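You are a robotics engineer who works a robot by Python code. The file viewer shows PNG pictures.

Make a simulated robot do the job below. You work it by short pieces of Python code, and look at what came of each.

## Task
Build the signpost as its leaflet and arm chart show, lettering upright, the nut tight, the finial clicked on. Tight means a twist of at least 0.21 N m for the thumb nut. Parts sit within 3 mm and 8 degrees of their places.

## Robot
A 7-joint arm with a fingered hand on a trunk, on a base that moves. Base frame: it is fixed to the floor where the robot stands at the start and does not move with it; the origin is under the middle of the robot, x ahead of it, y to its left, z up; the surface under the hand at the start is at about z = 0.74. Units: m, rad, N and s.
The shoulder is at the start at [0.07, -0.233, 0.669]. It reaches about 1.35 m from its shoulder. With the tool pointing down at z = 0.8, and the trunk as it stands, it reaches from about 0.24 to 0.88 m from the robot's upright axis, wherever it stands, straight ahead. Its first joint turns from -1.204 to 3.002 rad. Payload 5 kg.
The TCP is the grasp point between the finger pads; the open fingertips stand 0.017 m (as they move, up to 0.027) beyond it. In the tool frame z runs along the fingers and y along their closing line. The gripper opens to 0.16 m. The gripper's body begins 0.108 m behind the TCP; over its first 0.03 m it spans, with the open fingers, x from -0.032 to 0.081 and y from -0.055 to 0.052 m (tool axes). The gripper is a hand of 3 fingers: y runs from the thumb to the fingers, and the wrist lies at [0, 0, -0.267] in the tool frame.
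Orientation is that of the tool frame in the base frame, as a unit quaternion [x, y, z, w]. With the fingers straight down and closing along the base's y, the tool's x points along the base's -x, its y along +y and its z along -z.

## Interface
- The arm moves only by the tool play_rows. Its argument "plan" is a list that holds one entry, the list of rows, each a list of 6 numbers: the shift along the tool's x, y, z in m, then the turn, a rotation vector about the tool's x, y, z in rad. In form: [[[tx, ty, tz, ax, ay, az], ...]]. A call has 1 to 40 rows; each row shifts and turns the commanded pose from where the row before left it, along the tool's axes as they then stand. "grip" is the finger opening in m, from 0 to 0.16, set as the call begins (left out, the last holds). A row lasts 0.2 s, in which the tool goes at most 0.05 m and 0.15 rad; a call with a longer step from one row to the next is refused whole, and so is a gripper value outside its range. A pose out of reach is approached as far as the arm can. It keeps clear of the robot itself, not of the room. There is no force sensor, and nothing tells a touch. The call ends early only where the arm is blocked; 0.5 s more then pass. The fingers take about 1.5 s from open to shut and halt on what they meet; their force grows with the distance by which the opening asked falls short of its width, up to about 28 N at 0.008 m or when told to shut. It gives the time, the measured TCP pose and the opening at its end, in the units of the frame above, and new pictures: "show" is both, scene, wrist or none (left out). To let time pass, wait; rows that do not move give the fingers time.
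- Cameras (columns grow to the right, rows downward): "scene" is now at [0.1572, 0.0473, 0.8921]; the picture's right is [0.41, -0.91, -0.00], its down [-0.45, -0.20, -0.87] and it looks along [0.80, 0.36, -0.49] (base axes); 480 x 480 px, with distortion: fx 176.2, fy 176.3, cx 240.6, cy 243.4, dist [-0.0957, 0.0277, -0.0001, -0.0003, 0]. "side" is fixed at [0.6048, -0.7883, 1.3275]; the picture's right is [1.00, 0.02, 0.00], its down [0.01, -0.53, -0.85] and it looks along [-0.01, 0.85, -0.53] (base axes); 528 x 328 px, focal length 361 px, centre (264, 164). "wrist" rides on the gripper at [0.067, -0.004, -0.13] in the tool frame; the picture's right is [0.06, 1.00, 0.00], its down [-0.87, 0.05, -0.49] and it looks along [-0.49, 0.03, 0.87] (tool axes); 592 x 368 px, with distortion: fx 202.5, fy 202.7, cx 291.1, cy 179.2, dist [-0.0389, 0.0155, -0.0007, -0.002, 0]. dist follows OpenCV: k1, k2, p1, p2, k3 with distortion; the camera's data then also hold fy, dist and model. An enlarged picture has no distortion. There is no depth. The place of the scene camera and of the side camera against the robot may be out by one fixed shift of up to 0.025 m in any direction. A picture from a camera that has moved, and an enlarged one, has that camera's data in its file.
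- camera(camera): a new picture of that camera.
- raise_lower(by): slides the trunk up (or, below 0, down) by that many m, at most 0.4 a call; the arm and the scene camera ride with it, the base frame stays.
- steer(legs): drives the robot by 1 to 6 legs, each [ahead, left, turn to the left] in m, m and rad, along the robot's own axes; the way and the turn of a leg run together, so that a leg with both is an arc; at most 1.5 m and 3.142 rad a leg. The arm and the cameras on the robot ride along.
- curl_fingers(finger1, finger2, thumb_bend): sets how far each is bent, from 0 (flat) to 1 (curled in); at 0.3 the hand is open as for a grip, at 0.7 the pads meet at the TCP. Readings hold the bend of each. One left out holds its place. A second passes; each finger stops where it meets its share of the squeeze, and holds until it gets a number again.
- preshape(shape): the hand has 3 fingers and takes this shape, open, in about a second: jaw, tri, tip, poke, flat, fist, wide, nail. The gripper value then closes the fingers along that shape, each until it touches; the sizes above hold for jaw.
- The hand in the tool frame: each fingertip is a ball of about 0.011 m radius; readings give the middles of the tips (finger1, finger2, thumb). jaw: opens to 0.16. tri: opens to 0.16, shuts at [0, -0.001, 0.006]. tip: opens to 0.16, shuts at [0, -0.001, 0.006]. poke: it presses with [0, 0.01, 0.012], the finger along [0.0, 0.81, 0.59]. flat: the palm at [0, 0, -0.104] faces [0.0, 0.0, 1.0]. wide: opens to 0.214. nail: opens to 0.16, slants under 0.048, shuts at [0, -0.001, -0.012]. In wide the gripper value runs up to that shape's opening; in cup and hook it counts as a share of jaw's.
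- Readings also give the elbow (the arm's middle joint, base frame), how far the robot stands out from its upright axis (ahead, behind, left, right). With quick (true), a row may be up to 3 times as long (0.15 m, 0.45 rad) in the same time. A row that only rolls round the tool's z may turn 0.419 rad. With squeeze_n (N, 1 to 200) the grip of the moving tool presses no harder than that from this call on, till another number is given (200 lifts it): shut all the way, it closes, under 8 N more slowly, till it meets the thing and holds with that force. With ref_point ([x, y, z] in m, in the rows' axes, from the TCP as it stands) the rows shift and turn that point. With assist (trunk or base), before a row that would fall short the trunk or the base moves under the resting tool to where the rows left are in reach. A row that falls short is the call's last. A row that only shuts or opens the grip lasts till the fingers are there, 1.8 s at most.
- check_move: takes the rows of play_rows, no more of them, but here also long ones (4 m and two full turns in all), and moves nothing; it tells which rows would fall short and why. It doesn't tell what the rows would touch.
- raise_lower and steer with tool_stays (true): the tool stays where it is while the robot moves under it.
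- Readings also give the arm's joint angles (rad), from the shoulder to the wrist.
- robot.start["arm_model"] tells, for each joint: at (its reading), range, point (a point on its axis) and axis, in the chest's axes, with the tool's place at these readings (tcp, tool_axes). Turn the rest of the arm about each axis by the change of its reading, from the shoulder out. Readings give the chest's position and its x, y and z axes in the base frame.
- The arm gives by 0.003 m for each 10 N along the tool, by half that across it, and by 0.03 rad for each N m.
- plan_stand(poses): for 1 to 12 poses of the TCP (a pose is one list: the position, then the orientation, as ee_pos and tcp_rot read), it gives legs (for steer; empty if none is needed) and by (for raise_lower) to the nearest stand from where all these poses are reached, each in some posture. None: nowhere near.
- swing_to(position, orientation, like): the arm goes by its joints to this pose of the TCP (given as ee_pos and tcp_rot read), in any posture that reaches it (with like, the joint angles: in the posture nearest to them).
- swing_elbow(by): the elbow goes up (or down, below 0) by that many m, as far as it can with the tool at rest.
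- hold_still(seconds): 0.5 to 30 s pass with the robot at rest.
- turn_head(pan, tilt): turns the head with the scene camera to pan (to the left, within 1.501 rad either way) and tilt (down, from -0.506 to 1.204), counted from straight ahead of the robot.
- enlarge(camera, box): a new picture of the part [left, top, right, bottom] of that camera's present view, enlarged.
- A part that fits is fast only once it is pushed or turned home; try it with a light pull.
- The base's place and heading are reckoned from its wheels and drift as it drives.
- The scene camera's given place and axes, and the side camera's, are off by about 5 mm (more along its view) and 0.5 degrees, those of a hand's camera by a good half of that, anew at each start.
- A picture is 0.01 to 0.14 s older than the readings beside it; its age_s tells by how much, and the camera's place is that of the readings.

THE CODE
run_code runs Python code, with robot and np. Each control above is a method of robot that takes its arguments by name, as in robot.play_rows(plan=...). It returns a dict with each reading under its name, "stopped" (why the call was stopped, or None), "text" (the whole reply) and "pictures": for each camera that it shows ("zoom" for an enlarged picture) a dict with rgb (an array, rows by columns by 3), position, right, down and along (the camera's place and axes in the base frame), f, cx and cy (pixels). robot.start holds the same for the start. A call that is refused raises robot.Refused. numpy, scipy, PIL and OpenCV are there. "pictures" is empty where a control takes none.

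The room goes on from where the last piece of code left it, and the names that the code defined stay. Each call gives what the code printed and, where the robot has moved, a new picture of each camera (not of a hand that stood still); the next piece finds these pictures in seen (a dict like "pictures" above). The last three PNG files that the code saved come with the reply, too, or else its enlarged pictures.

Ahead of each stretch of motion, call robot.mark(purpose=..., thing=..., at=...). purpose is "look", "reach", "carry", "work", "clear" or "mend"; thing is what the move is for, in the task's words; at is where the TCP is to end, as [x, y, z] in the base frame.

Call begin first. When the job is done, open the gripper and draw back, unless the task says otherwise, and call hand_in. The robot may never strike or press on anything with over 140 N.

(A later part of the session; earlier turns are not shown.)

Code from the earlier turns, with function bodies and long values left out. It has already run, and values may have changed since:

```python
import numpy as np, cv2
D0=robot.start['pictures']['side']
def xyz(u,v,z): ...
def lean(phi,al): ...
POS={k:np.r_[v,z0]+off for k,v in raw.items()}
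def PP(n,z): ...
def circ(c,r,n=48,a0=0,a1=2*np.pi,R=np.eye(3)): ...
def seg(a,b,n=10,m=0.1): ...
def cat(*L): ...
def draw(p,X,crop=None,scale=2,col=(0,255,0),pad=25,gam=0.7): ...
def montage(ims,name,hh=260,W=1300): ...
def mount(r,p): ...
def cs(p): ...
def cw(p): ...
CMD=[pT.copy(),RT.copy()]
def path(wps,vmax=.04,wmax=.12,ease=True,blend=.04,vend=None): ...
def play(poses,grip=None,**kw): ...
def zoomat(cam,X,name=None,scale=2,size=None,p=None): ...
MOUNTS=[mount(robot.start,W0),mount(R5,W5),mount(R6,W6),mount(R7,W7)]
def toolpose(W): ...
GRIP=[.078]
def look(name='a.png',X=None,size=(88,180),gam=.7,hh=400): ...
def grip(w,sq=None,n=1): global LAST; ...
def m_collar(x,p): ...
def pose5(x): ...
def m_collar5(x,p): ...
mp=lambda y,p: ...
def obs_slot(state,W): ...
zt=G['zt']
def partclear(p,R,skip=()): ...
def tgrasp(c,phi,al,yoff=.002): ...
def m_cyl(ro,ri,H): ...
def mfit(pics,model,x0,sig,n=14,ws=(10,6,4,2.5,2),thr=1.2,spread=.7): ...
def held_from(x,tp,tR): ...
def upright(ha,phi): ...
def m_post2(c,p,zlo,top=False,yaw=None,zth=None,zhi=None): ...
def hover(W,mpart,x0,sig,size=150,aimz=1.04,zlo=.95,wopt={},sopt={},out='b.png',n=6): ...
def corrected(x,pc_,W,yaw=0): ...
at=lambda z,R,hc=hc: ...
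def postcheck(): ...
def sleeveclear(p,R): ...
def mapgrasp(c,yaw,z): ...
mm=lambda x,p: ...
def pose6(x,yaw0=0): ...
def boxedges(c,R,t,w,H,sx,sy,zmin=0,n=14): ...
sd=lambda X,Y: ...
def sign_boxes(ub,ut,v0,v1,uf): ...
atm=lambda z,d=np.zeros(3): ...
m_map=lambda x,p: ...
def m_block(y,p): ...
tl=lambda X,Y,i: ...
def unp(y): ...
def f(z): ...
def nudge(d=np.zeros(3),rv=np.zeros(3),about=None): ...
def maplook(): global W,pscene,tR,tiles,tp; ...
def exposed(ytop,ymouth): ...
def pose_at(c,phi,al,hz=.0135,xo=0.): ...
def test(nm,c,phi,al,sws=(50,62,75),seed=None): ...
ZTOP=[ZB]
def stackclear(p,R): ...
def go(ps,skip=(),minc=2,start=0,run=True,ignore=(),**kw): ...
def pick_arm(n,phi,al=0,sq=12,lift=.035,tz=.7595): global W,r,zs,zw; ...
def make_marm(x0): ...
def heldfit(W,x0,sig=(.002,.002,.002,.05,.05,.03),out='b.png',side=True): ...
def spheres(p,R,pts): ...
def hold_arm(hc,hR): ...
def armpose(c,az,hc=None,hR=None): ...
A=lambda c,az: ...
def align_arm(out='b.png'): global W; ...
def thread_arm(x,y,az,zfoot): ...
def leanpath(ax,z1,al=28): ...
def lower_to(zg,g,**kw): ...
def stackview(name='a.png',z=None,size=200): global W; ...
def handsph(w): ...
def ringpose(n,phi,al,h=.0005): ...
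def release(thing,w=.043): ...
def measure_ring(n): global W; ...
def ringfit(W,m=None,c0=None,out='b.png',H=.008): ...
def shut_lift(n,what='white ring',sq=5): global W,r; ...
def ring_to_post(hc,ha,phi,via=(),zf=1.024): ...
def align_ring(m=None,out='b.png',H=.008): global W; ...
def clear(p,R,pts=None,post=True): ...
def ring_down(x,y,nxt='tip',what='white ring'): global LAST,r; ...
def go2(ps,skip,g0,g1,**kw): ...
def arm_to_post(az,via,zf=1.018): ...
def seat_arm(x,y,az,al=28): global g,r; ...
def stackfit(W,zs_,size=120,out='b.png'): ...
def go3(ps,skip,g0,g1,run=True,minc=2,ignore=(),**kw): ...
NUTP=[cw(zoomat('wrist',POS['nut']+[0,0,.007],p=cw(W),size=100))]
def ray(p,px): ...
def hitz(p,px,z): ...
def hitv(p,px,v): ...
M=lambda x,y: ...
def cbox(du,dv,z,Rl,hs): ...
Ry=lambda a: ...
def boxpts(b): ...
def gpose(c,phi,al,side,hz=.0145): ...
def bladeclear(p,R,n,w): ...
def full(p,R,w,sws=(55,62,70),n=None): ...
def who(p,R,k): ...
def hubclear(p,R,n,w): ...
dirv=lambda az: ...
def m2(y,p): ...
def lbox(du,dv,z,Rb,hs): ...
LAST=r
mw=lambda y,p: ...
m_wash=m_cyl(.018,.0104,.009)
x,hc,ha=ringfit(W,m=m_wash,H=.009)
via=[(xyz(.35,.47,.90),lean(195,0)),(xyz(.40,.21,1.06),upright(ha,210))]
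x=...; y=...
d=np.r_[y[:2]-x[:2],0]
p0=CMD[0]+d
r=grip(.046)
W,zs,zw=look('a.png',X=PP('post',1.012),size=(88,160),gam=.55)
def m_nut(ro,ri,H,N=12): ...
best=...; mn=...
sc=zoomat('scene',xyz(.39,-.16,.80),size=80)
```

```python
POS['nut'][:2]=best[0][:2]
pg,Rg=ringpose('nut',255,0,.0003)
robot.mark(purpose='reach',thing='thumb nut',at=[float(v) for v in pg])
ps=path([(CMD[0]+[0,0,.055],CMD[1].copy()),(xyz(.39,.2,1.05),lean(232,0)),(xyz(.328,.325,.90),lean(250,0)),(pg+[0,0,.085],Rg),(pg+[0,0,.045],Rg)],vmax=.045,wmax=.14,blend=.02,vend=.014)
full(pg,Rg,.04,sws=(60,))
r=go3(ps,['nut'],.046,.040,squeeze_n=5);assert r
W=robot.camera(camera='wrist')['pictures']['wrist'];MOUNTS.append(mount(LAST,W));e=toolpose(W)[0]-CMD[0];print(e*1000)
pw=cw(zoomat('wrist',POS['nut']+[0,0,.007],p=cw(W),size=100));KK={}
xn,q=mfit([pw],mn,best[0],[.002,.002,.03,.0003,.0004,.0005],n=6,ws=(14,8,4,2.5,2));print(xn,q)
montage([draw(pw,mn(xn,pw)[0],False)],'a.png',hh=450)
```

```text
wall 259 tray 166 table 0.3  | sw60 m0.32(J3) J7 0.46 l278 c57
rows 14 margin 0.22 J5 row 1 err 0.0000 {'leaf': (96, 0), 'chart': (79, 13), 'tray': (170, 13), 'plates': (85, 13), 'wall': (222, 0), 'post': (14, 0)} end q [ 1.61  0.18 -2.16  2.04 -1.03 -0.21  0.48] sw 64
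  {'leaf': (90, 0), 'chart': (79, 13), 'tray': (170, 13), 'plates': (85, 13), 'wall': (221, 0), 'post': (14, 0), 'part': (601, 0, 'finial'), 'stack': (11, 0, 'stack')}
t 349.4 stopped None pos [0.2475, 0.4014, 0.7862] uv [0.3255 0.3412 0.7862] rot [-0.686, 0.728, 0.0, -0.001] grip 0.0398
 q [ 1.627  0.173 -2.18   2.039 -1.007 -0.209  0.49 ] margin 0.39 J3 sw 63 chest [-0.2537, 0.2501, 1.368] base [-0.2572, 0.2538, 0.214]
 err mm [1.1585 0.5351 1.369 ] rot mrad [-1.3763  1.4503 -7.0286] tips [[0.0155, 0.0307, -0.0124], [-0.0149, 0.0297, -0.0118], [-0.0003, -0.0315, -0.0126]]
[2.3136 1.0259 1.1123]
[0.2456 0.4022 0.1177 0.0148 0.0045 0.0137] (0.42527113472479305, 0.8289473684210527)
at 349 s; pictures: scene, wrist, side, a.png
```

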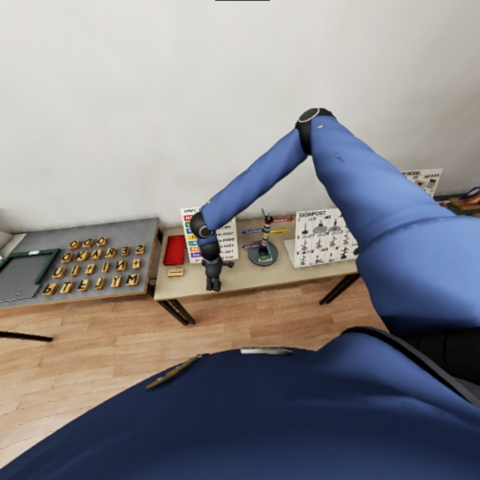

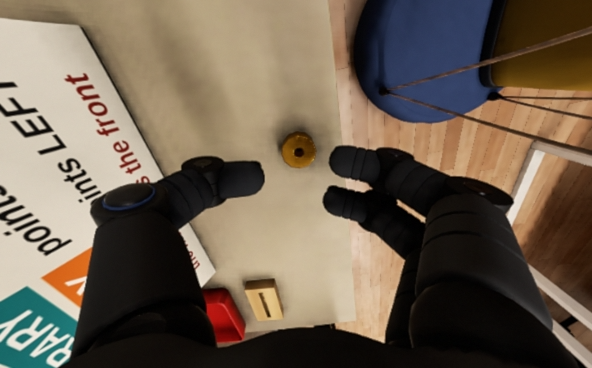

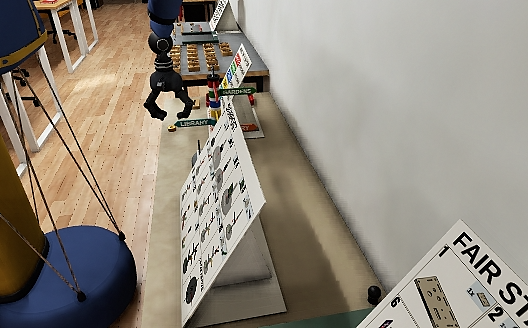

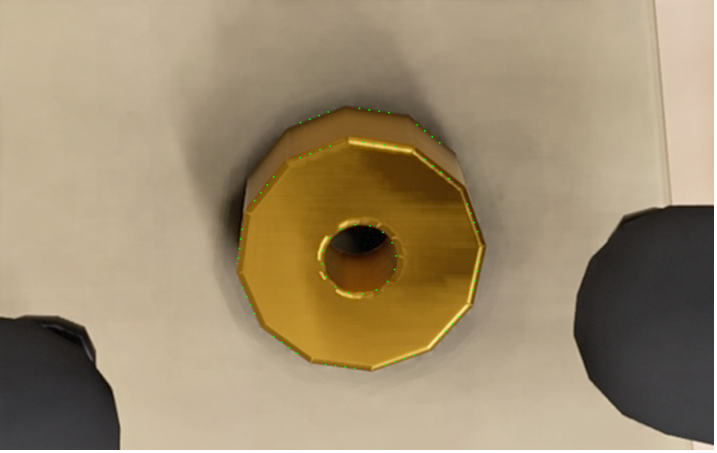

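```python
POS['nut'][:2]=xn[:2]
pg,Rg=ringpose('nut',250,0,.0001);pg=pg-e*[.5,.5,0]
r=go(path([(pg,Rg)],vmax=.02,vend=.005),['nut'],minc=1);assert r
shut_lift('nut','thumb nut',7)
NUT=(.0149,.0045,.0137)
def nutfit(W,c0,yaw0,out='b.png',sig=(.0015,.0015,.0015,.04,.04,.06),extra=None):
    tp,tR=toolpose(W);pw=cw(zoomat('wrist',c0+[0,0,.008],p=cw(W),size=100));m=m_nut(*NUT)
    x,q=mfit([pw],m,[*c0,0,0,yaw0],sig,n=8,ws=(14,8,4,2.5,2));c,R=pose6(x)
    print('nut',x[:3],'tilt',np.degrees(x[3:5]),'yaw',np.degrees(x[5]),q,'foot in tool',tR.T@(c-tp),'axis',tR.T@R[:,2])
    if out:
        ps_=cs(zoomat('side',c0,p=cs(D0)))
        montage([draw(pw,m(x,pw)[0],False,gam=.6),draw(ps_,m(x,ps_)[0],True,pad=45,scale=4)],out,hh=400,W=1500)
    return x,tR.T@(c-tp),tR.T@R
tp,tR=toolpose(W);x,hc,hR=nutfit(W,tp+tR@[0,0,.001],xn[2])
```

```text
rows 5 margin 0.36 J3 row 4 err 0.0001 {'leaf': (265, 4), 'chart': (59, 4), 'tray': (163, 4), 'plates': (62, 4), 'wall': (259, 1), 'post': (153, 4)} end q [ 1.56  0.16 -2.21  1.99 -0.98 -0.25  0.53] sw 63
 parts ('finial', 834) 3 stack ('arm90@0.81', 113) 3
t 350.7 stopped None pos [0.2459, 0.4025, 0.7392] uv [0.3242 0.3426 0.7392] rot [-0.655, 0.755, 0.0, -0.001] grip 0.0398
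 q [ 1.552  0.164 -2.208  1.977 -0.983 -0.258  0.525] margin 0.36 J3 sw 63 chest [-0.2544, 0.2513, 1.3704] base [-0.2572, 0.2538, 0.214]
 err mm [ 0.4741  0.9318 -0.431 ] rot mrad [-1.3127  1.5101 -1.9805] tips [[0.0155, 0.0307, -0.0124], [-0.0149, 0.0297, -0.0118], [-0.0003, -0.0315, -0.0126]]
grip 0.0197 t 352.2 bend [0.71, 0.72, 0.54] tips [[0.0151, 0.0198, -0.0125], [-0.0151, 0.0185, -0.0118], [0.0002, -0.0252, -0.0126]] err [ 0.5741  1.2318 -0.131 ]
t 353.8 stopped None pos [0.2456, 0.4013, 0.7715] uv [0.3237 0.3415 0.7715] rot [-0.655, 0.755, 0.0, -0.001] grip 0.0183
 q [ 1.592  0.176 -2.178  2.021 -1.011 -0.234  0.555] margin 0.39 J3 sw 64 chest [-0.2543, 0.251, 1.3703] base [-0.2572, 0.2538, 0.214]
 err mm [ 0.1741 -0.2682 -0.131 ] rot mrad [-1.3127  1.5101 -1.9805] tips [[0.0149, 0.0204, -0.0105], [-0.0151, 0.0185, -0.0118], [0.0004, -0.023, -0.0136]]
nut [0.2456 0.4007 0.7704] tilt [ 0.8023 -0.405 ] yaw 8.842693667852435 (0.39617975370229963, 0.6842105263157895) foot in tool [0.0003 0.0003 0.0001] axis [ 0.0164  0.0057 -0.9998]
at 354 s; pictures: scene, wrist, side, b.png
```

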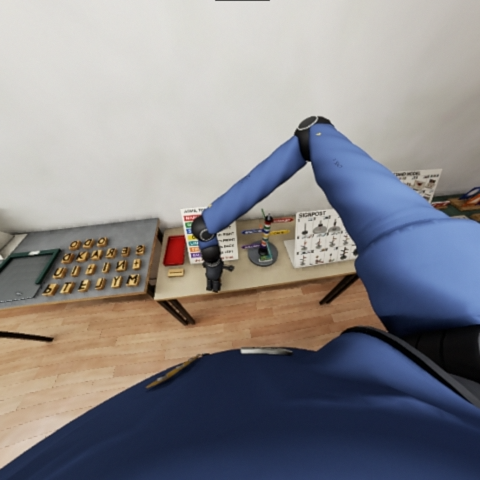

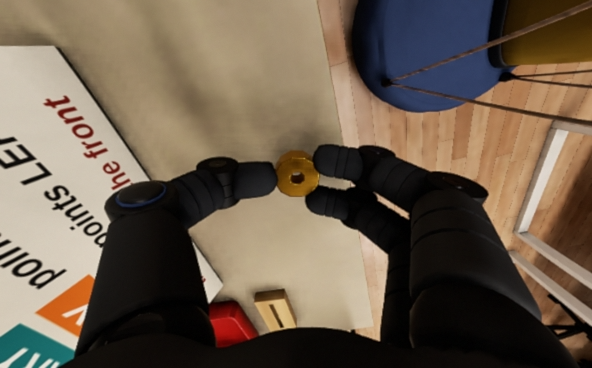

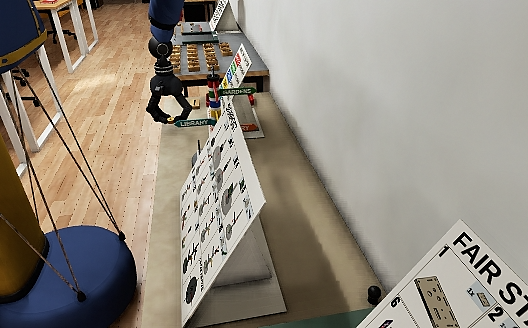

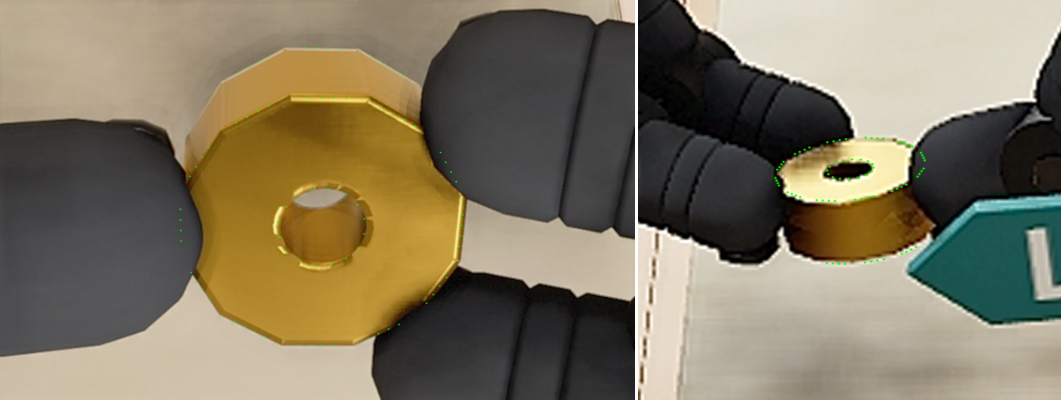

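```python
print([ (j['range']) for j in robot.start['arm_model']['joints']] if 'joints' in robot.start['arm_model'] else robot.start['arm_model'])
pw=cw(zw);pw['rgb']=(255*(pw['rgb']/255.)**.6).astype(np.uint8)
xw,q=mfit([pw],m_wash,[*POS['post'][:2],1.007,0,0],[.0015,.0015,.001,.005,.005],n=6,ws=(10,6,3,2));print('washer',xw,q)
mt=lambda y,p:circ([y[0],y[1],y[2]],y[3],32)
yt,q=mfit([pw],mt,[*POS['post'][:2],xw[2]+.0385,.003],[.0012,.0012,.00005,.0002],n=6,ws=(5,3,2));print('tip',yt,q,(yt[:2]-xw[:2])*1000)
ps_=cs(zoomat('side',PP('post',1.02),p=cs(D0)));ps_['rgb']=(255*(ps_['rgb']/255.)**.7).astype(np.uint8)
xs_,q=mfit([ps_],lambda y,p:m_wash(np.r_[PP('post',1.007)+y[0]*p['right']+[0,0,y[1]],0,0],p),[0,0],[.001,.001],n=4,ws=(5,3,2));print('washer side',xs_*1000,q)
s_,q=mfit([ps_],lambda y,p:m_post2(np.r_[POS['post'][:2],0]+y[0]*p['right'],p,1.005,zth=(1.02,1.04)),[0],[.001],n=3,ws=(4,3,2));print('thread side',s_*1000,q)
X=np.vstack([m_wash(np.r_[PP('post',1.007)+xs_[0]*ps_['right']+[0,0,xs_[1]],0,0],ps_)[0]]+[circ(PP('post',z)+s_[0]*ps_['right'],rr,12)[0] for z,rr in((1.045,.003),(1.043,.004))])
SIDE_BARE=ps_
montage([draw(pw,np.vstack([m_wash(xw,pw)[0],mt(yt,None)[0]]),True,pad=20,gam=1),draw(ps_,X,True,pad=20,scale=5,gam=1)],'a.png',hh=560,W=1500)
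```

```text
{'at': [2.95868, -0.26424, -1.91288, 1.2254, 1.17426, 1.664, -2.29999], 'range': [[-1.15192, 2.96706], [-0.40143, 2.56563], [-2.56563, 2.56563], [0.03491, 2.51327], [-1.46608, 1.46608], [-2.00713, 2.00713], [-3.00197, 3.00197]], 'point': [[0.0688, -0.1454, 0.0006], [0.0688, -0.2333, 0.0006], [0.0981, -0.1894, 0.1606], [0.1773, -0.0525, 0.5225], [0.3188, 0.3456, 0.5757], [0.2488, 0.4081, 0.5843], [0.2489, 0.4081, 0.5293]], 'axis': [[0.0, -1.0, -0.0002], [0.9836, 0.0, -0.1802], [0.1739, 0.261, 0.9495], [-0.9424, 0.3238, 0.0836], [0.067, -0.0623, 0.9958], [-0.6662, -0.7458, -0.0018], [0.0025, 0.0003, -1.0]], 'slides': [False, False, False, False, False, False, False], 'tcp': [0.2495, 0.4082, 0.3176], 'tool_axes': [[-1.0, -0.0001, -0.0025], [-0.0001, 1.0, 0.0003], [0.0025, 0.0003, -1.0]]}
washer [0.4447 0.1785 1.0068 0.0407 0.006 ] (0.22494948544073926, 0.9111111111111111)
tip [0.4443 0.179  1.0453 0.003 ] (0.12609863641568597, 1.0) [-0.435   0.4692]
washer side [ 0.0611 -0.9014] (0.7169341491611625, 0.6888888888888889)
thread side [-0.3071] (0.7665344959894214, 0.53125)
at 354 s; pictures: a.png
```

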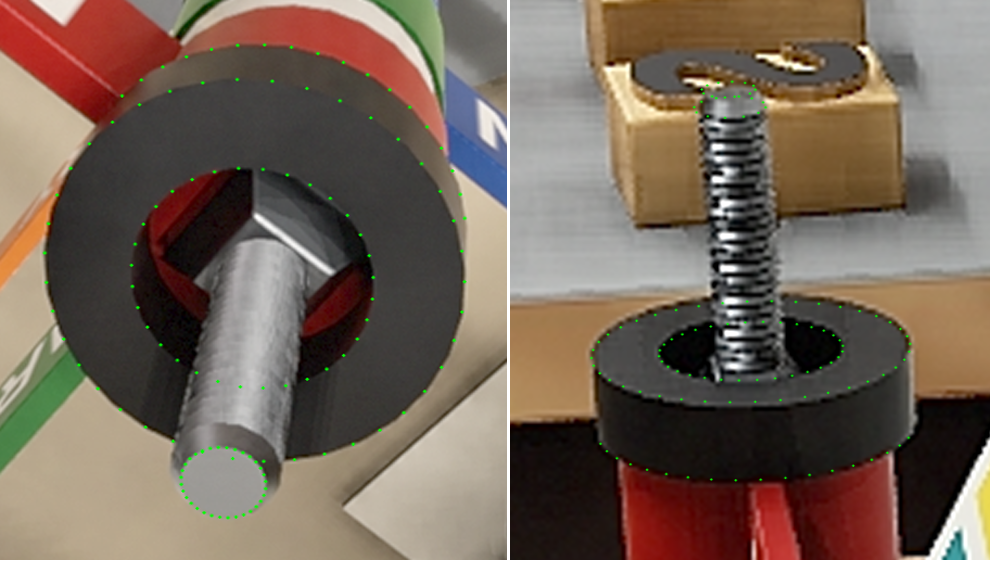

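```python
WOFF=yt[:2]-xw[:2];WTILT=xw[3:5].copy()
ha=hR[:,2]*.5+np.array([0,0,-1.])*.5;ha/=np.linalg.norm(ha)
def npose(z,phi,xy=None):
    R=upright(ha,phi);return np.r_[POS['post'][:2] if xy is None else xy,z]-R@hc,R
GRIP[0]=.019
ps=path([(xyz(.33,.32,.90),lean(280,0)),(xyz(.39,.21,1.055),lean(345,0)),npose(1.075,398),npose(1.058,410)],vmax=.04,wmax=.145,blend=.025,vend=.01)+[npose(z,410) for z in(1.053,1.0495,1.049)]
r=go(ps,minc=1)
def nutalign(out='b.png'):
    global W
    W=robot.camera(camera='wrist')['pictures']['wrist'];MOUNTS.append(mount(LAST,W));tp,tR=toolpose(W);c0=tp+tR@hc;R0=tR@hR
    pw=cw(zoomat('wrist',c0+[0,0,-.002],p=cw(W),size=100));m=m_nut(*NUT)
    x,q=mfit([pw],m,[*c0,0,0,np.arctan2(R0[1,0],R0[0,0])],[.0007,.0007,.0005,.02,.02,.05],n=6,ws=(10,6,3,2));c,R=pose6(x)
    pg_=dict(pw);pg_['rgb']=(255*(pw['rgb']/255.)**.55).astype(np.uint8);d=pw['position']-POS['post'];a=np.arctan2(d[1],d[0])
    def mw(y,p):
        cc,RR=pose5(np.r_[y,WTILT]);return cat(circ(cc+RR@[0,0,.009],.018,26,a-1.35,a+1.35,R=RR),circ(cc,.018,18,a-1.1,a+1.1,R=RR))
    y,q2=mfit([pg_],mw,[*(POS['post'][:2]-WOFF),1.0068],[.0015,.0015,.0006],n=6,ws=(10,6,3,2))
    tip=np.r_[y[:2]+WOFF,y[2]+.0385]
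    print('nut',c,'tilt',np.degrees(x[3:5]),q,'in tool',tR.T@(c-tp),'\n washer',y,q2,'nut-tip mm',(c-tip)*1000,'toolerr',(tp-CMD[0])*1000,'ee err',(np.array(LAST['ee_pos'])-CMD[0])*1000)
    ps_=cs(zoomat('side',c0,p=cs(D0)));sc=zoomat('scene',c0)
    montage([draw(pg_,np.vstack([m(x,pw)[0],mw(y,pw)[0],circ(tip-[0,0,.002],.004,24)[0]]),True,pad=10,gam=1),draw(ps_,np.vstack([m(x,ps_)[0],circ(tip,.003,12)[0]]),True,pad=40,scale=4),cv2.resize(sc['rgb'][130:330,140:340],None,fx=3,fy=3,interpolation=cv2.INTER_CUBIC)],out,hh=480,W=1800)
    return x,tip
if r: x,tip=nutalign()
```

```text
rows 25 margin 0.25 J5 row 18 err 0.0001 {'leaf': (111, 24), 'chart': (85, 0), 'tray': (169, 0), 'plates': (94, 0), 'wall': (203, 18), 'post': (12, 24)} end q [ 2.03  0.71 -2.12  2.07 -1.2   0.19 -2.72] sw 67
 parts ('finial', 625) 23 stack ('stack', 33) 24
t 359.0 stopped None pos [0.4445, 0.1788, 1.0503] uv [0.472  0.0825 1.0503] rot [0.859, 0.511, 0.004, 0.001] grip 0.0182
 q [ 2.117  0.667 -2.229  2.079 -1.112  0.215 -2.681] margin 0.32 J7 sw 61 chest [-0.2535, 0.2472, 1.369] base [-0.2572, 0.2538, 0.214]
 err mm [ 0.64   -0.491   1.1631] rot mrad [-3.443  -1.4982 -8.8185] tips [[0.0141, 0.0206, -0.0125], [-0.0151, 0.0185, -0.0118], [-0.0003, -0.0245, -0.0127]]
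nut [0.4468 0.1805 1.0499] tilt [ 1.4176 -0.0576] (0.5871522010969625, 0.5921052631578947) in tool [ 0.0006  0.0001 -0.    ] 
 washer [0.4452 0.178  1.0066] (0.3341848427815063, 0.4772727272727273) nut-tip mm [2.0424 1.9995 4.721 ] toolerr [2.611  0.6775 0.7043] ee err [ 0.64   -0.491   1.1631]
at 359 s; pictures: scene, wrist, side, b.png
```

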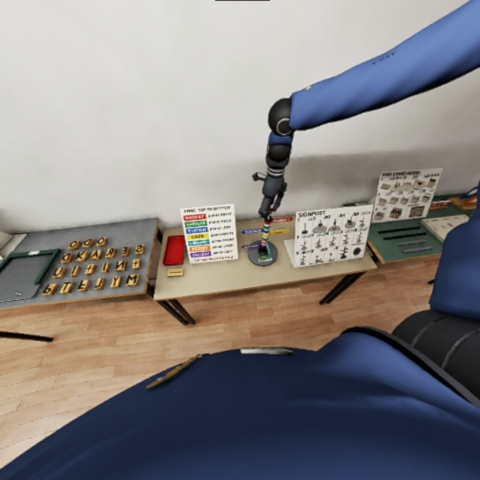

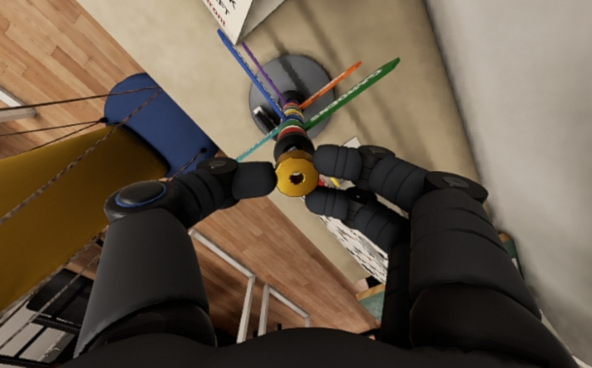

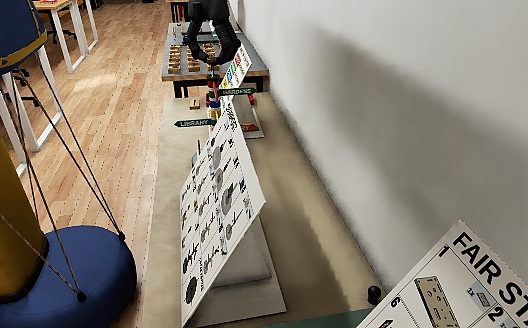

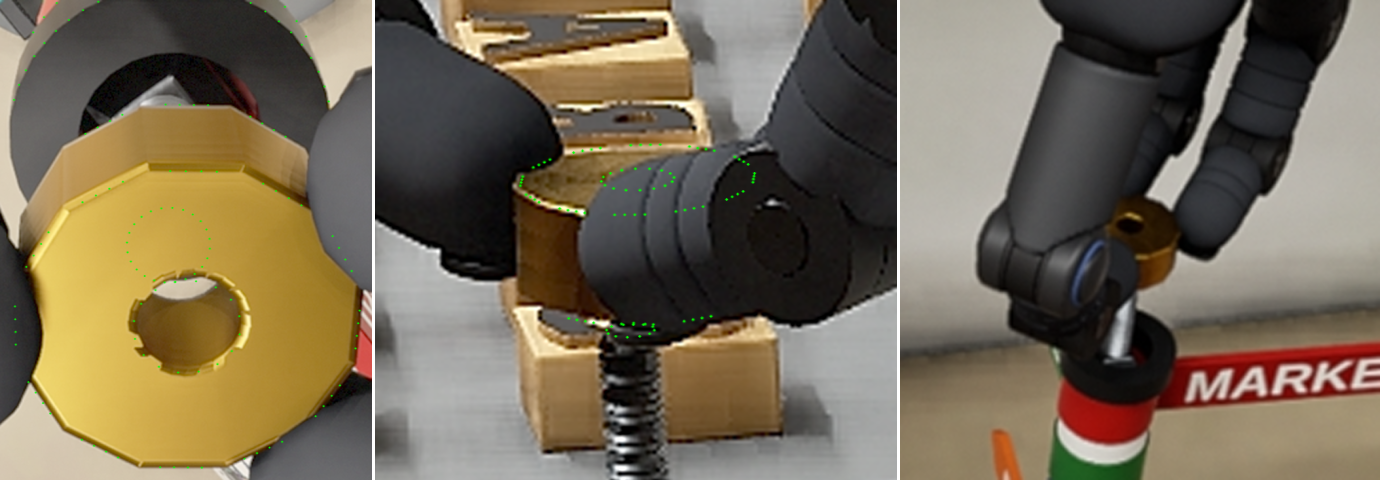

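```python
d=np.array([-.0018,-.0019,0])
r=play([(CMD[0]+d*.7-[0,0,.001],CMD[1]),(CMD[0]+d-[0,0,.002],CMD[1])]);x,tip=nutalign()
```

```text
t 359.7 stopped None pos [0.4419, 0.1782, 1.0463] uv [0.4693 0.0824 1.0463] rot [0.859, 0.511, 0.003, 0.001] grip 0.0182
 q [ 2.112  0.67  -2.231  2.084 -1.11   0.208 -2.677] margin 0.32 J7 sw 61 chest [-0.2535, 0.2471, 1.369] base [-0.2572, 0.2538, 0.214]
 err mm [-0.16    0.809  -0.8369] rot mrad [-4.4736  0.217  -8.8168] tips [[0.0141, 0.0206, -0.0125], [-0.0151, 0.0185, -0.0118], [-0.0003, -0.0245, -0.0127]]
nut [0.443  0.1774 1.0454] tilt [ 1.3443 -0.1426] (0.6516949748810664, 0.5789473684210527) in tool [0.0006 0.0001 0.    ] 
 washer [0.4438 0.1764 1.0066] (0.17139102552783975, 0.4318181818181818) nut-tip mm [-0.3233  0.5323  0.2956] toolerr [ 0.5713 -0.397  -1.6835] ee err [-0.16    0.809  -0.8369]
at 360 s; pictures: scene, wrist, side, b.png
```

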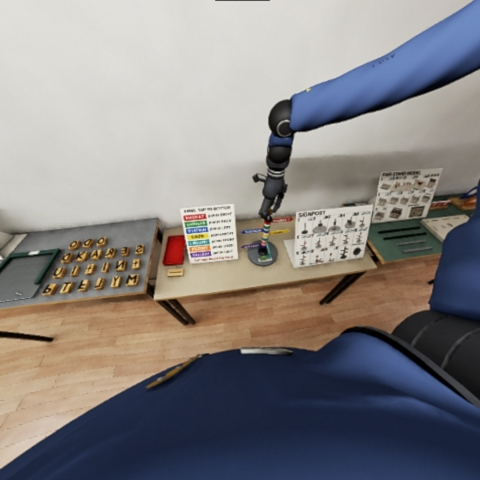

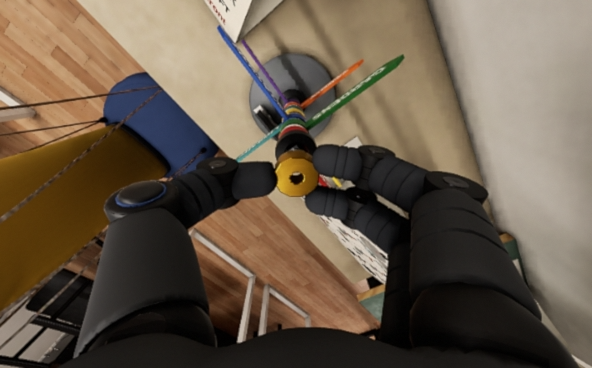

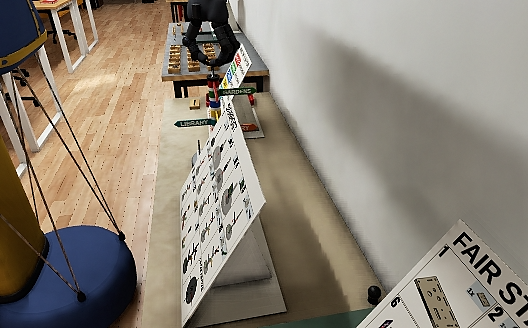

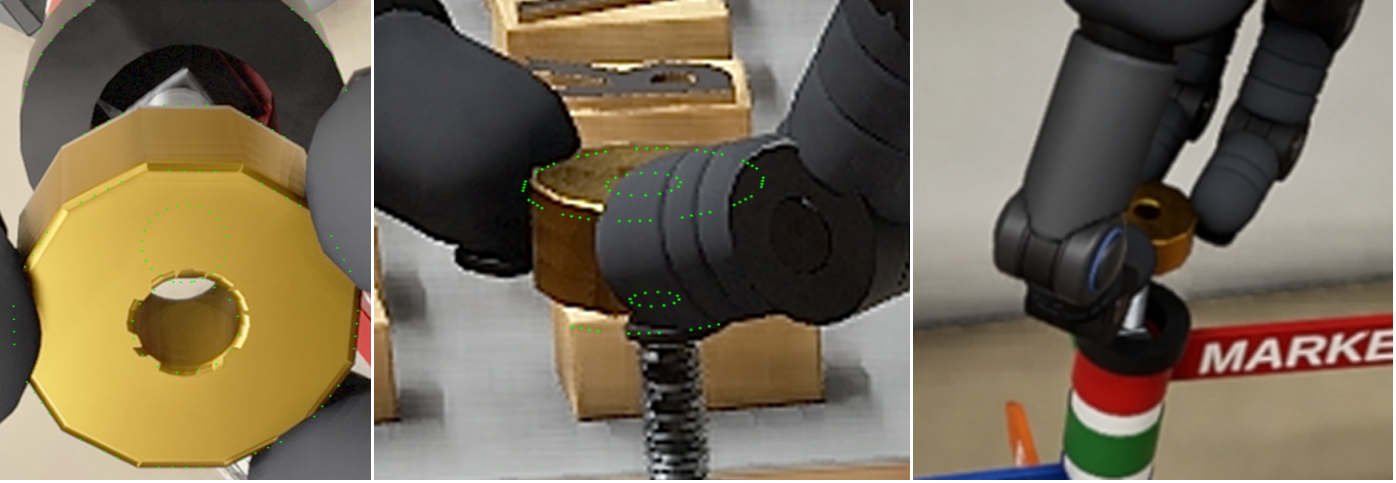

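```python
robot.mark(purpose='work',thing='thumb nut',at=[float(v) for v in PP('post',1.042)])
r=play([(CMD[0]+[.0001,-.0002,-k],CMD[1]) for k in(.002,.004)]);x,tip=nutalign()
```

```text
t 360.5 stopped None pos [0.4413, 0.1774, 1.0417] uv [0.4685 0.0818 1.0417] rot [0.859, 0.511, 0.003, 0.001] grip 0.0182
 q [ 2.117  0.667 -2.241  2.082 -1.101  0.208 -2.679] margin 0.32 J7 sw 61 chest [-0.2527, 0.2476, 1.3667] base [-0.2572, 0.2538, 0.214]
 err mm [-0.86    0.209  -1.4369] rot mrad [-4.4736  0.217  -8.8168] tips [[0.0141, 0.0206, -0.0125], [-0.0151, 0.0185, -0.0118], [-0.0003, -0.0245, -0.0127]]
nut [0.4443 0.1766 1.0422] tilt [ 1.4788 -0.0188] (0.5131878022542701, 0.5921052631578947) in tool [ 0.0006  0.0001 -0.    ] 
 washer [0.4446 0.176  1.0063] (0.22739481510739648, 0.45454545454545453) nut-tip mm [ 0.1577  0.0932 -2.6138] toolerr [ 1.7695 -1.0972 -0.9093] ee err [-0.86    0.209  -1.4369]
at 361 s; pictures: scene, wrist, side, b.png
```

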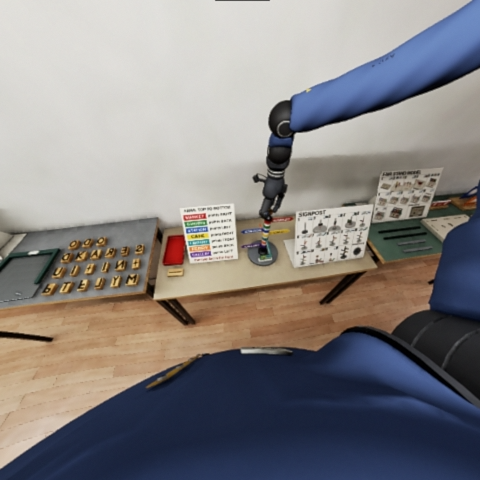

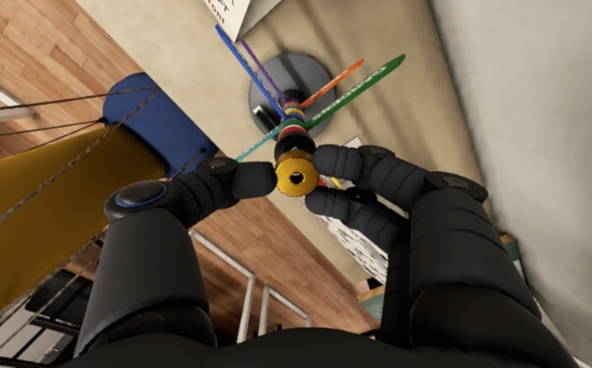

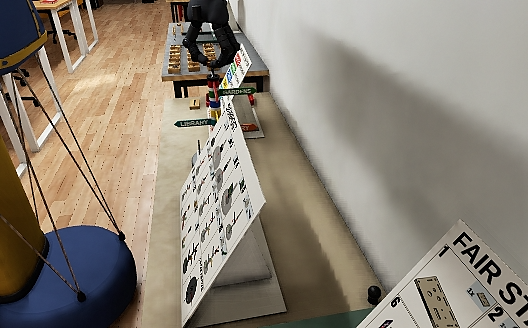

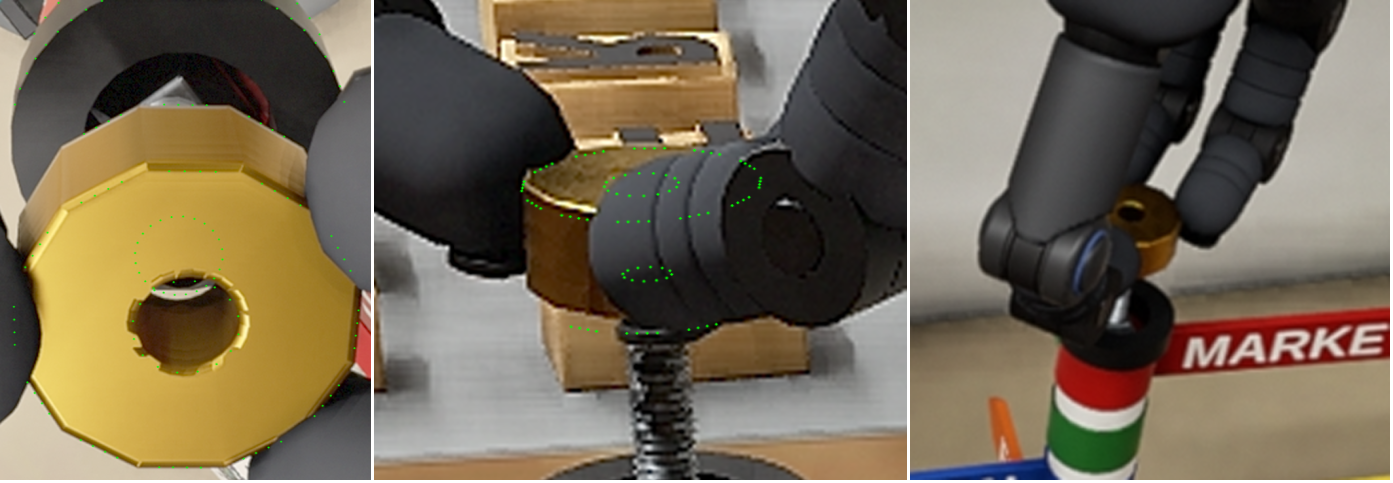

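```python
r=play([(CMD[0]+[0,0,-k],CMD[1]) for k in(.002,.0035)]);x,tip=nutalign()
```

```text
t 361.4 stopped None pos [0.4426, 0.1751, 1.0384] uv [0.4693 0.0793 1.0384] rot [0.859, 0.511, 0.004, 0.001] grip 0.0182
 q [ 2.11   0.668 -2.243  2.084 -1.098  0.201 -2.677] margin 0.32 J3 sw 61 chest [-0.2526, 0.2478, 1.3667] base [-0.2572, 0.2538, 0.214]
 err mm [ 0.44   -2.091  -1.2369] rot mrad [-3.443  -1.4982 -8.8185] tips [[0.0141, 0.0206, -0.0125], [-0.015, 0.0162, -0.0122], [-0.0003, -0.0245, -0.0127]]
nut [0.4434 0.1774 1.0393] tilt [ 2.0441 -0.1253] (0.49294617735832713, 0.618421052631579) in tool [0.0007 0.0001 0.    ] 
 washer [0.4438 0.177  1.0071] (0.22529492356417283, 0.5) nut-tip mm [ 0.0852 -0.0301 -6.343 ] toolerr [ 0.8881 -0.4005 -0.33  ] ee err [ 0.44   -2.091  -1.2369]
at 361 s; pictures: scene, wrist, side, b.png
```

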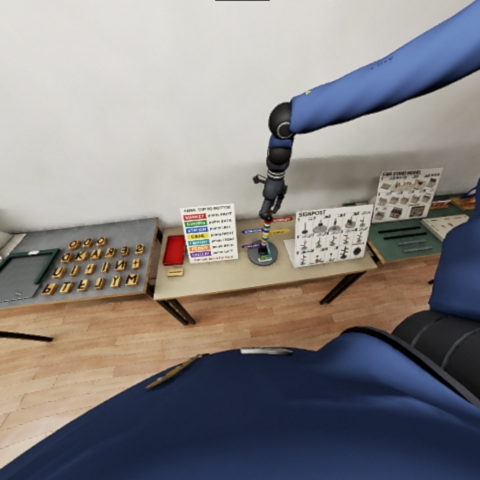

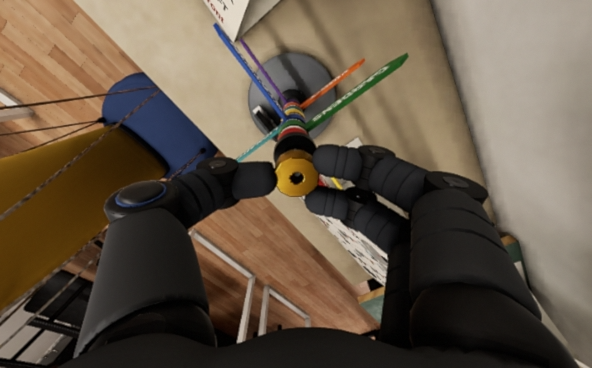

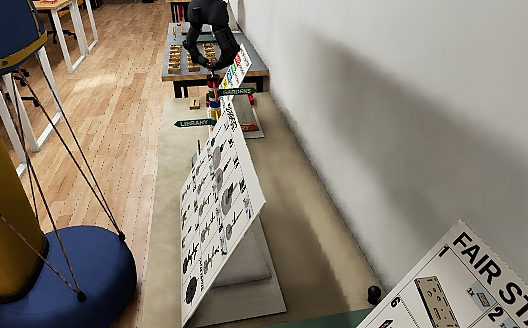

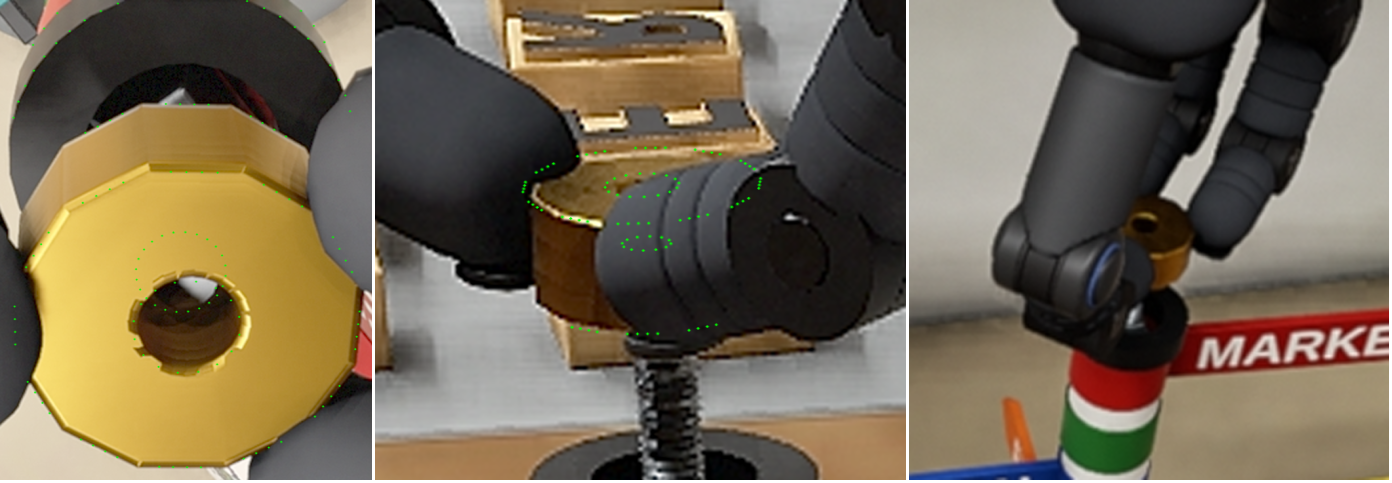

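```python
r=play([(CMD[0]+[0,0,-k],CMD[1]) for k in(.002,.004)]);x,tip=nutalign()
```

```text
t 362.0 stopped None pos [0.4426, 0.1751, 1.0352] uv [0.4693 0.0793 1.0352] rot [0.859, 0.511, 0.003, 0.001] grip 0.0182
 q [ 2.105  0.667 -2.244  2.08  -1.096  0.197 -2.679] margin 0.32 J3 sw 61 chest [-0.2527, 0.2477, 1.3666] base [-0.2572, 0.2538, 0.214]
 err mm [ 0.44   -2.091  -0.4369] rot mrad [-4.4736  0.217  -8.8168] tips [[0.0141, 0.0206, -0.0125], [-0.015, 0.0162, -0.0122], [-0.0003, -0.0245, -0.0127]]
nut [0.4425 0.1774 1.0342] tilt [1.7853 0.1576] (0.48365863789826424, 0.5789473684210527) in tool [ 0.0007  0.     -0.    ] 
 washer [0.4429 0.177  1.0061] (0.21085677466740593, 0.6590909090909091) nut-tip mm [  0.0112  -0.0018 -10.3933] toolerr [-0.0368 -0.3741 -1.4339] ee err [ 0.44   -2.091  -0.4369]
at 362 s; pictures: scene, wrist, side, b.png
```

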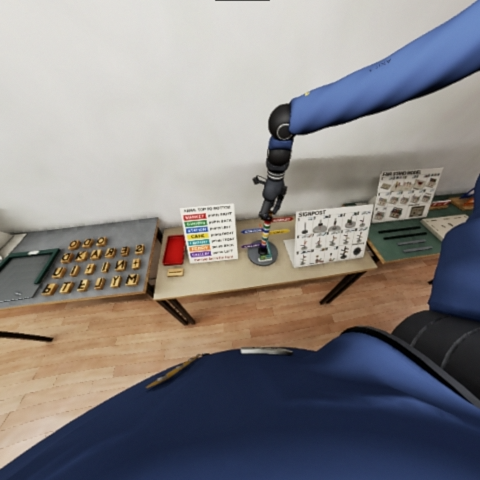

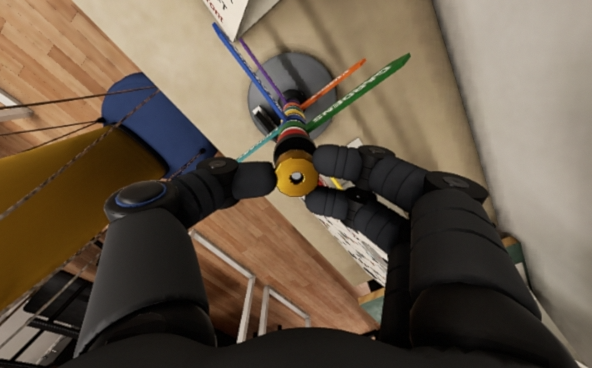

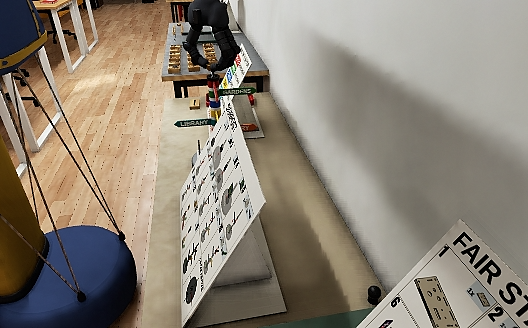

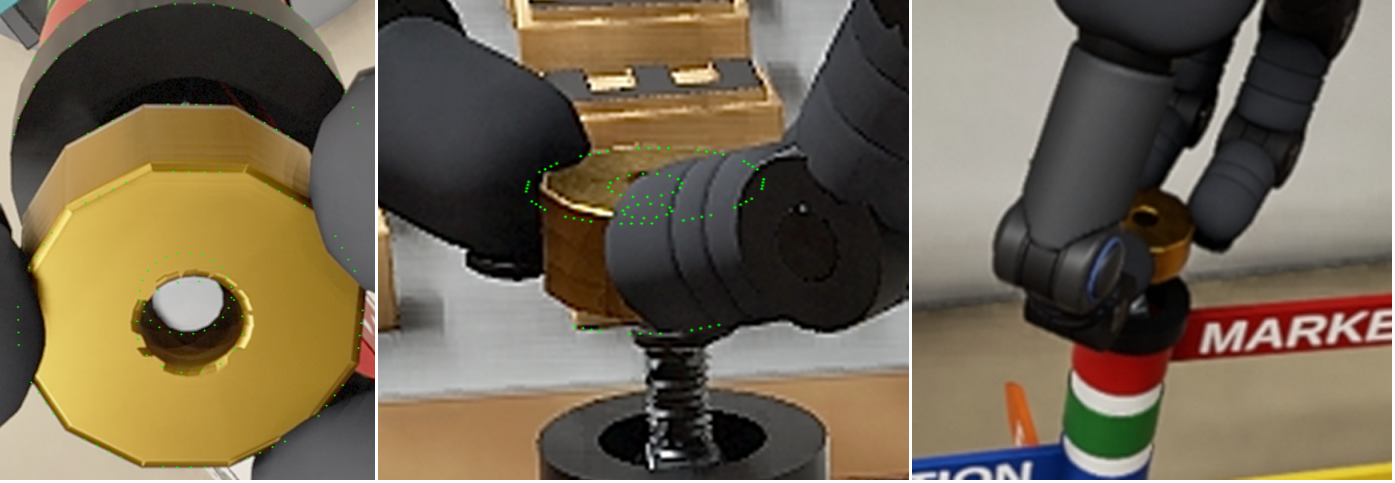

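```python
r=play([(CMD[0]+[0,0,-k],CMD[1]) for k in(.003,.006)]);x,tip=nutalign()
```

```text
t 362.7 stopped None pos [0.4418, 0.1762, 1.0276] uv [0.4688 0.0805 1.0276] rot [0.859, 0.511, 0.003, 0.001] grip 0.0184
 q [ 2.094  0.665 -2.246  2.08  -1.091  0.187 -2.679] margin 0.32 J3 sw 60 chest [-0.2525, 0.2477, 1.3666] base [-0.2572, 0.2538, 0.214]
 err mm [-0.36   -0.991  -2.0369] rot mrad [-4.4736  0.217  -8.8168] tips [[0.0141, 0.0206, -0.0125], [-0.0149, 0.018, -0.0107], [-0.0003, -0.0245, -0.0127]]
nut [0.444  0.1774 1.0277] tilt [0.1519 1.6603] (0.7492481075580584, 0.5921052631578947) in tool [ 0.0003 -0.0002  0.0003] 
 washer [0.4448 0.1769 1.0061] (0.2999537047628199, 0.7727272727272727) nut-tip mm [ -0.3828  -0.0252 -16.9421] toolerr [ 1.8678 -0.1191 -1.6322] ee err [-0.36   -0.991  -2.0369]
at 363 s; pictures: scene, wrist, side, b.png
```

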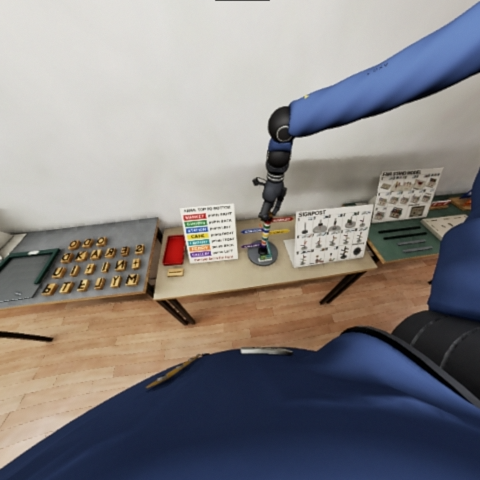

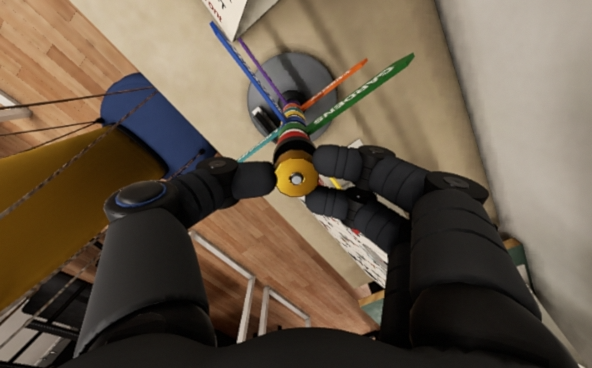

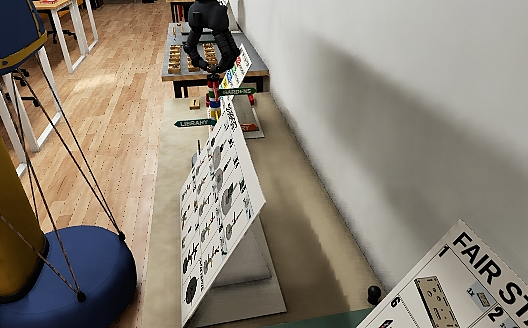

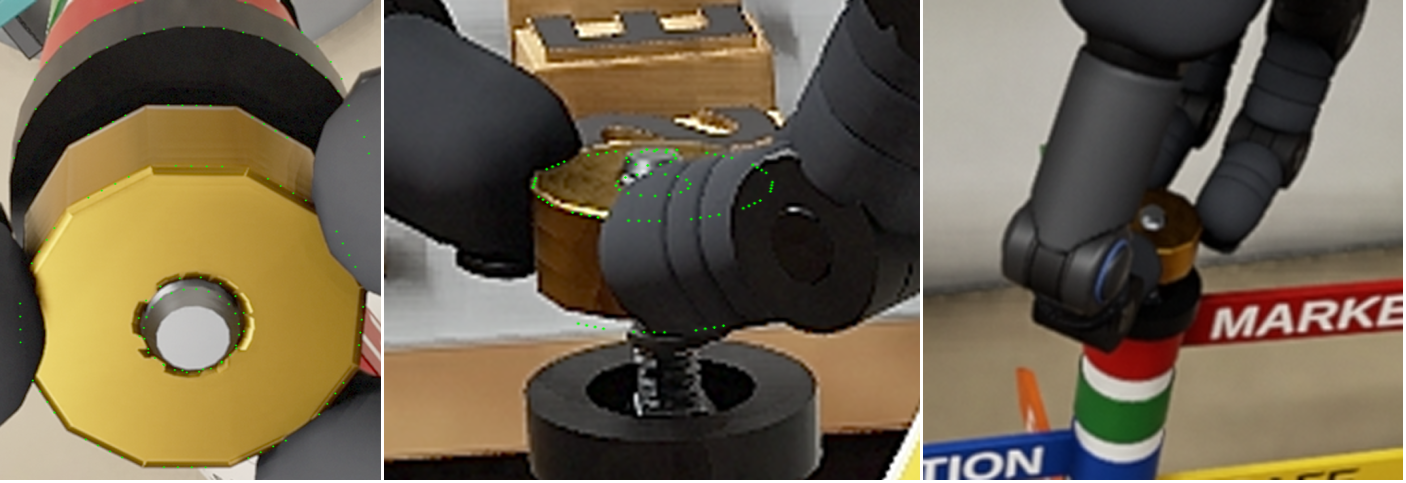

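```python
r=play([(CMD[0]+[0,0,-k],CMD[1]) for k in(.004,.007)]);x,tip=nutalign()
```

```text
t 363.4 stopped None pos [0.4429, 0.177, 1.0229] uv [0.47   0.081  1.0229] rot [0.859, 0.511, 0.003, 0.001] grip 0.0186
 q [ 2.086  0.665 -2.248  2.077 -1.087  0.178 -2.681] margin 0.32 J3 sw 60 chest [-0.2525, 0.2477, 1.3667] base [-0.2572, 0.2538, 0.214]
 err mm [ 0.74   -0.191   0.2631] rot mrad [-4.4736  0.217  -8.8168] tips [[0.0141, 0.0206, -0.0125], [-0.0149, 0.018, -0.0107], [-0.0003, -0.0245, -0.0127]]
nut [0.4441 0.1773 1.022 ] tilt [ 2.5012 -1.0392] (0.3990470660990696, 0.618421052631579) in tool [ 0.0008  0.0002 -0.0002] 
 washer [0.444  0.1763 1.0066] (0.26179751359193487, 0.8863636363636364) nut-tip mm [  0.5016   0.4399 -23.1267] toolerr [ 1.387  -0.5576 -0.9092] ee err [ 0.74   -0.191   0.2631]
at 363 s; pictures: scene, wrist, side, b.png
```

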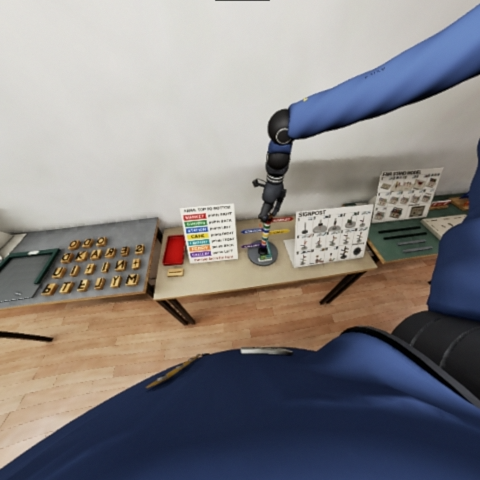

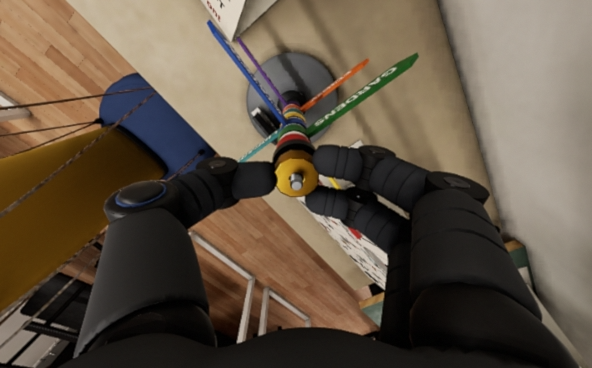

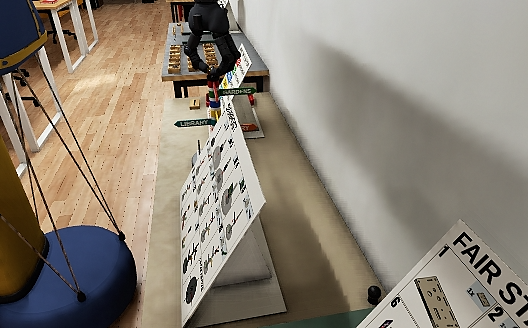

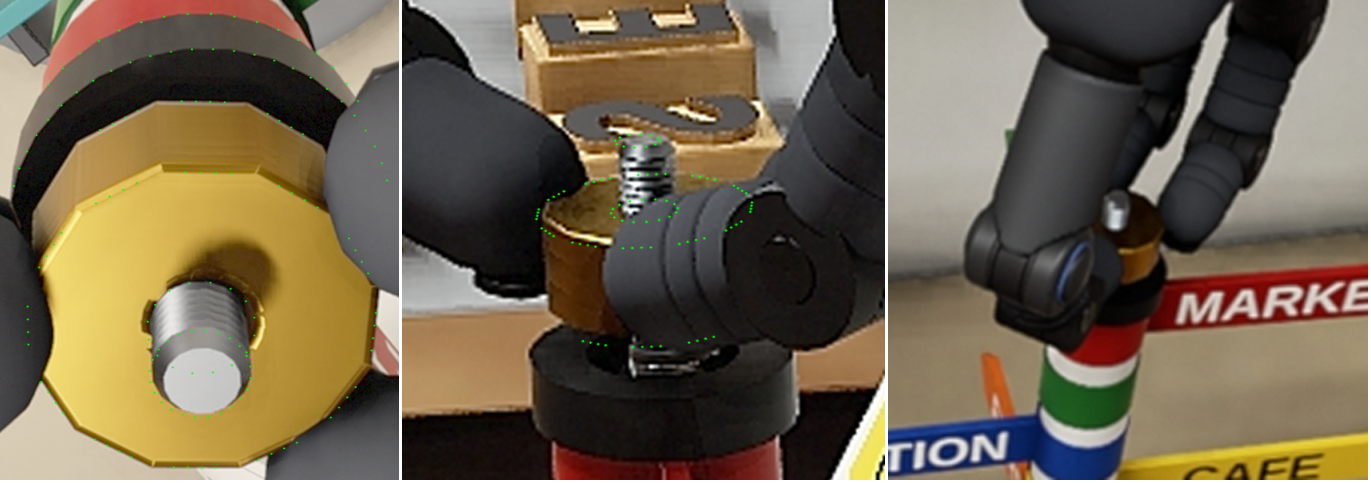

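```python
r=play([(CMD[0]+[0,0,-k],CMD[1]) for k in(.002,.0035)]);x,tip=nutalign()
```

```text
t 364.0 stopped None pos [0.4432, 0.1773, 1.02] uv [0.4704 0.0813 1.02  ] rot [0.859, 0.511, 0.004, 0.002] grip 0.0193
 q [ 2.082  0.665 -2.248  2.079 -1.086  0.173 -2.681] margin 0.32 J3 sw 60 chest [-0.2528, 0.248, 1.3668] base [-0.2572, 0.2538, 0.214]
 err mm [1.04   0.109  0.8631] rot mrad [-5.1582 -2.5288 -8.827 ] tips [[0.0155, 0.0202, -0.013], [-0.0149, 0.018, -0.0107], [-0.0003, -0.0245, -0.0127]]
nut [0.4438 0.1777 1.0214] tilt [ 1.3153 -1.9159] (0.3014504268401865, 0.6578947368421053) in tool [ 0.0008  0.0001 -0.0006] 
 washer [0.4437 0.1766 1.0066] (0.23580479725325024, 0.8409090909090909) nut-tip mm [  0.5298   0.608  -23.7166] toolerr [ 1.1265 -0.1404  1.6438] ee err [1.04   0.109  0.8631]
at 364 s; pictures: scene, wrist, side, b.png
```

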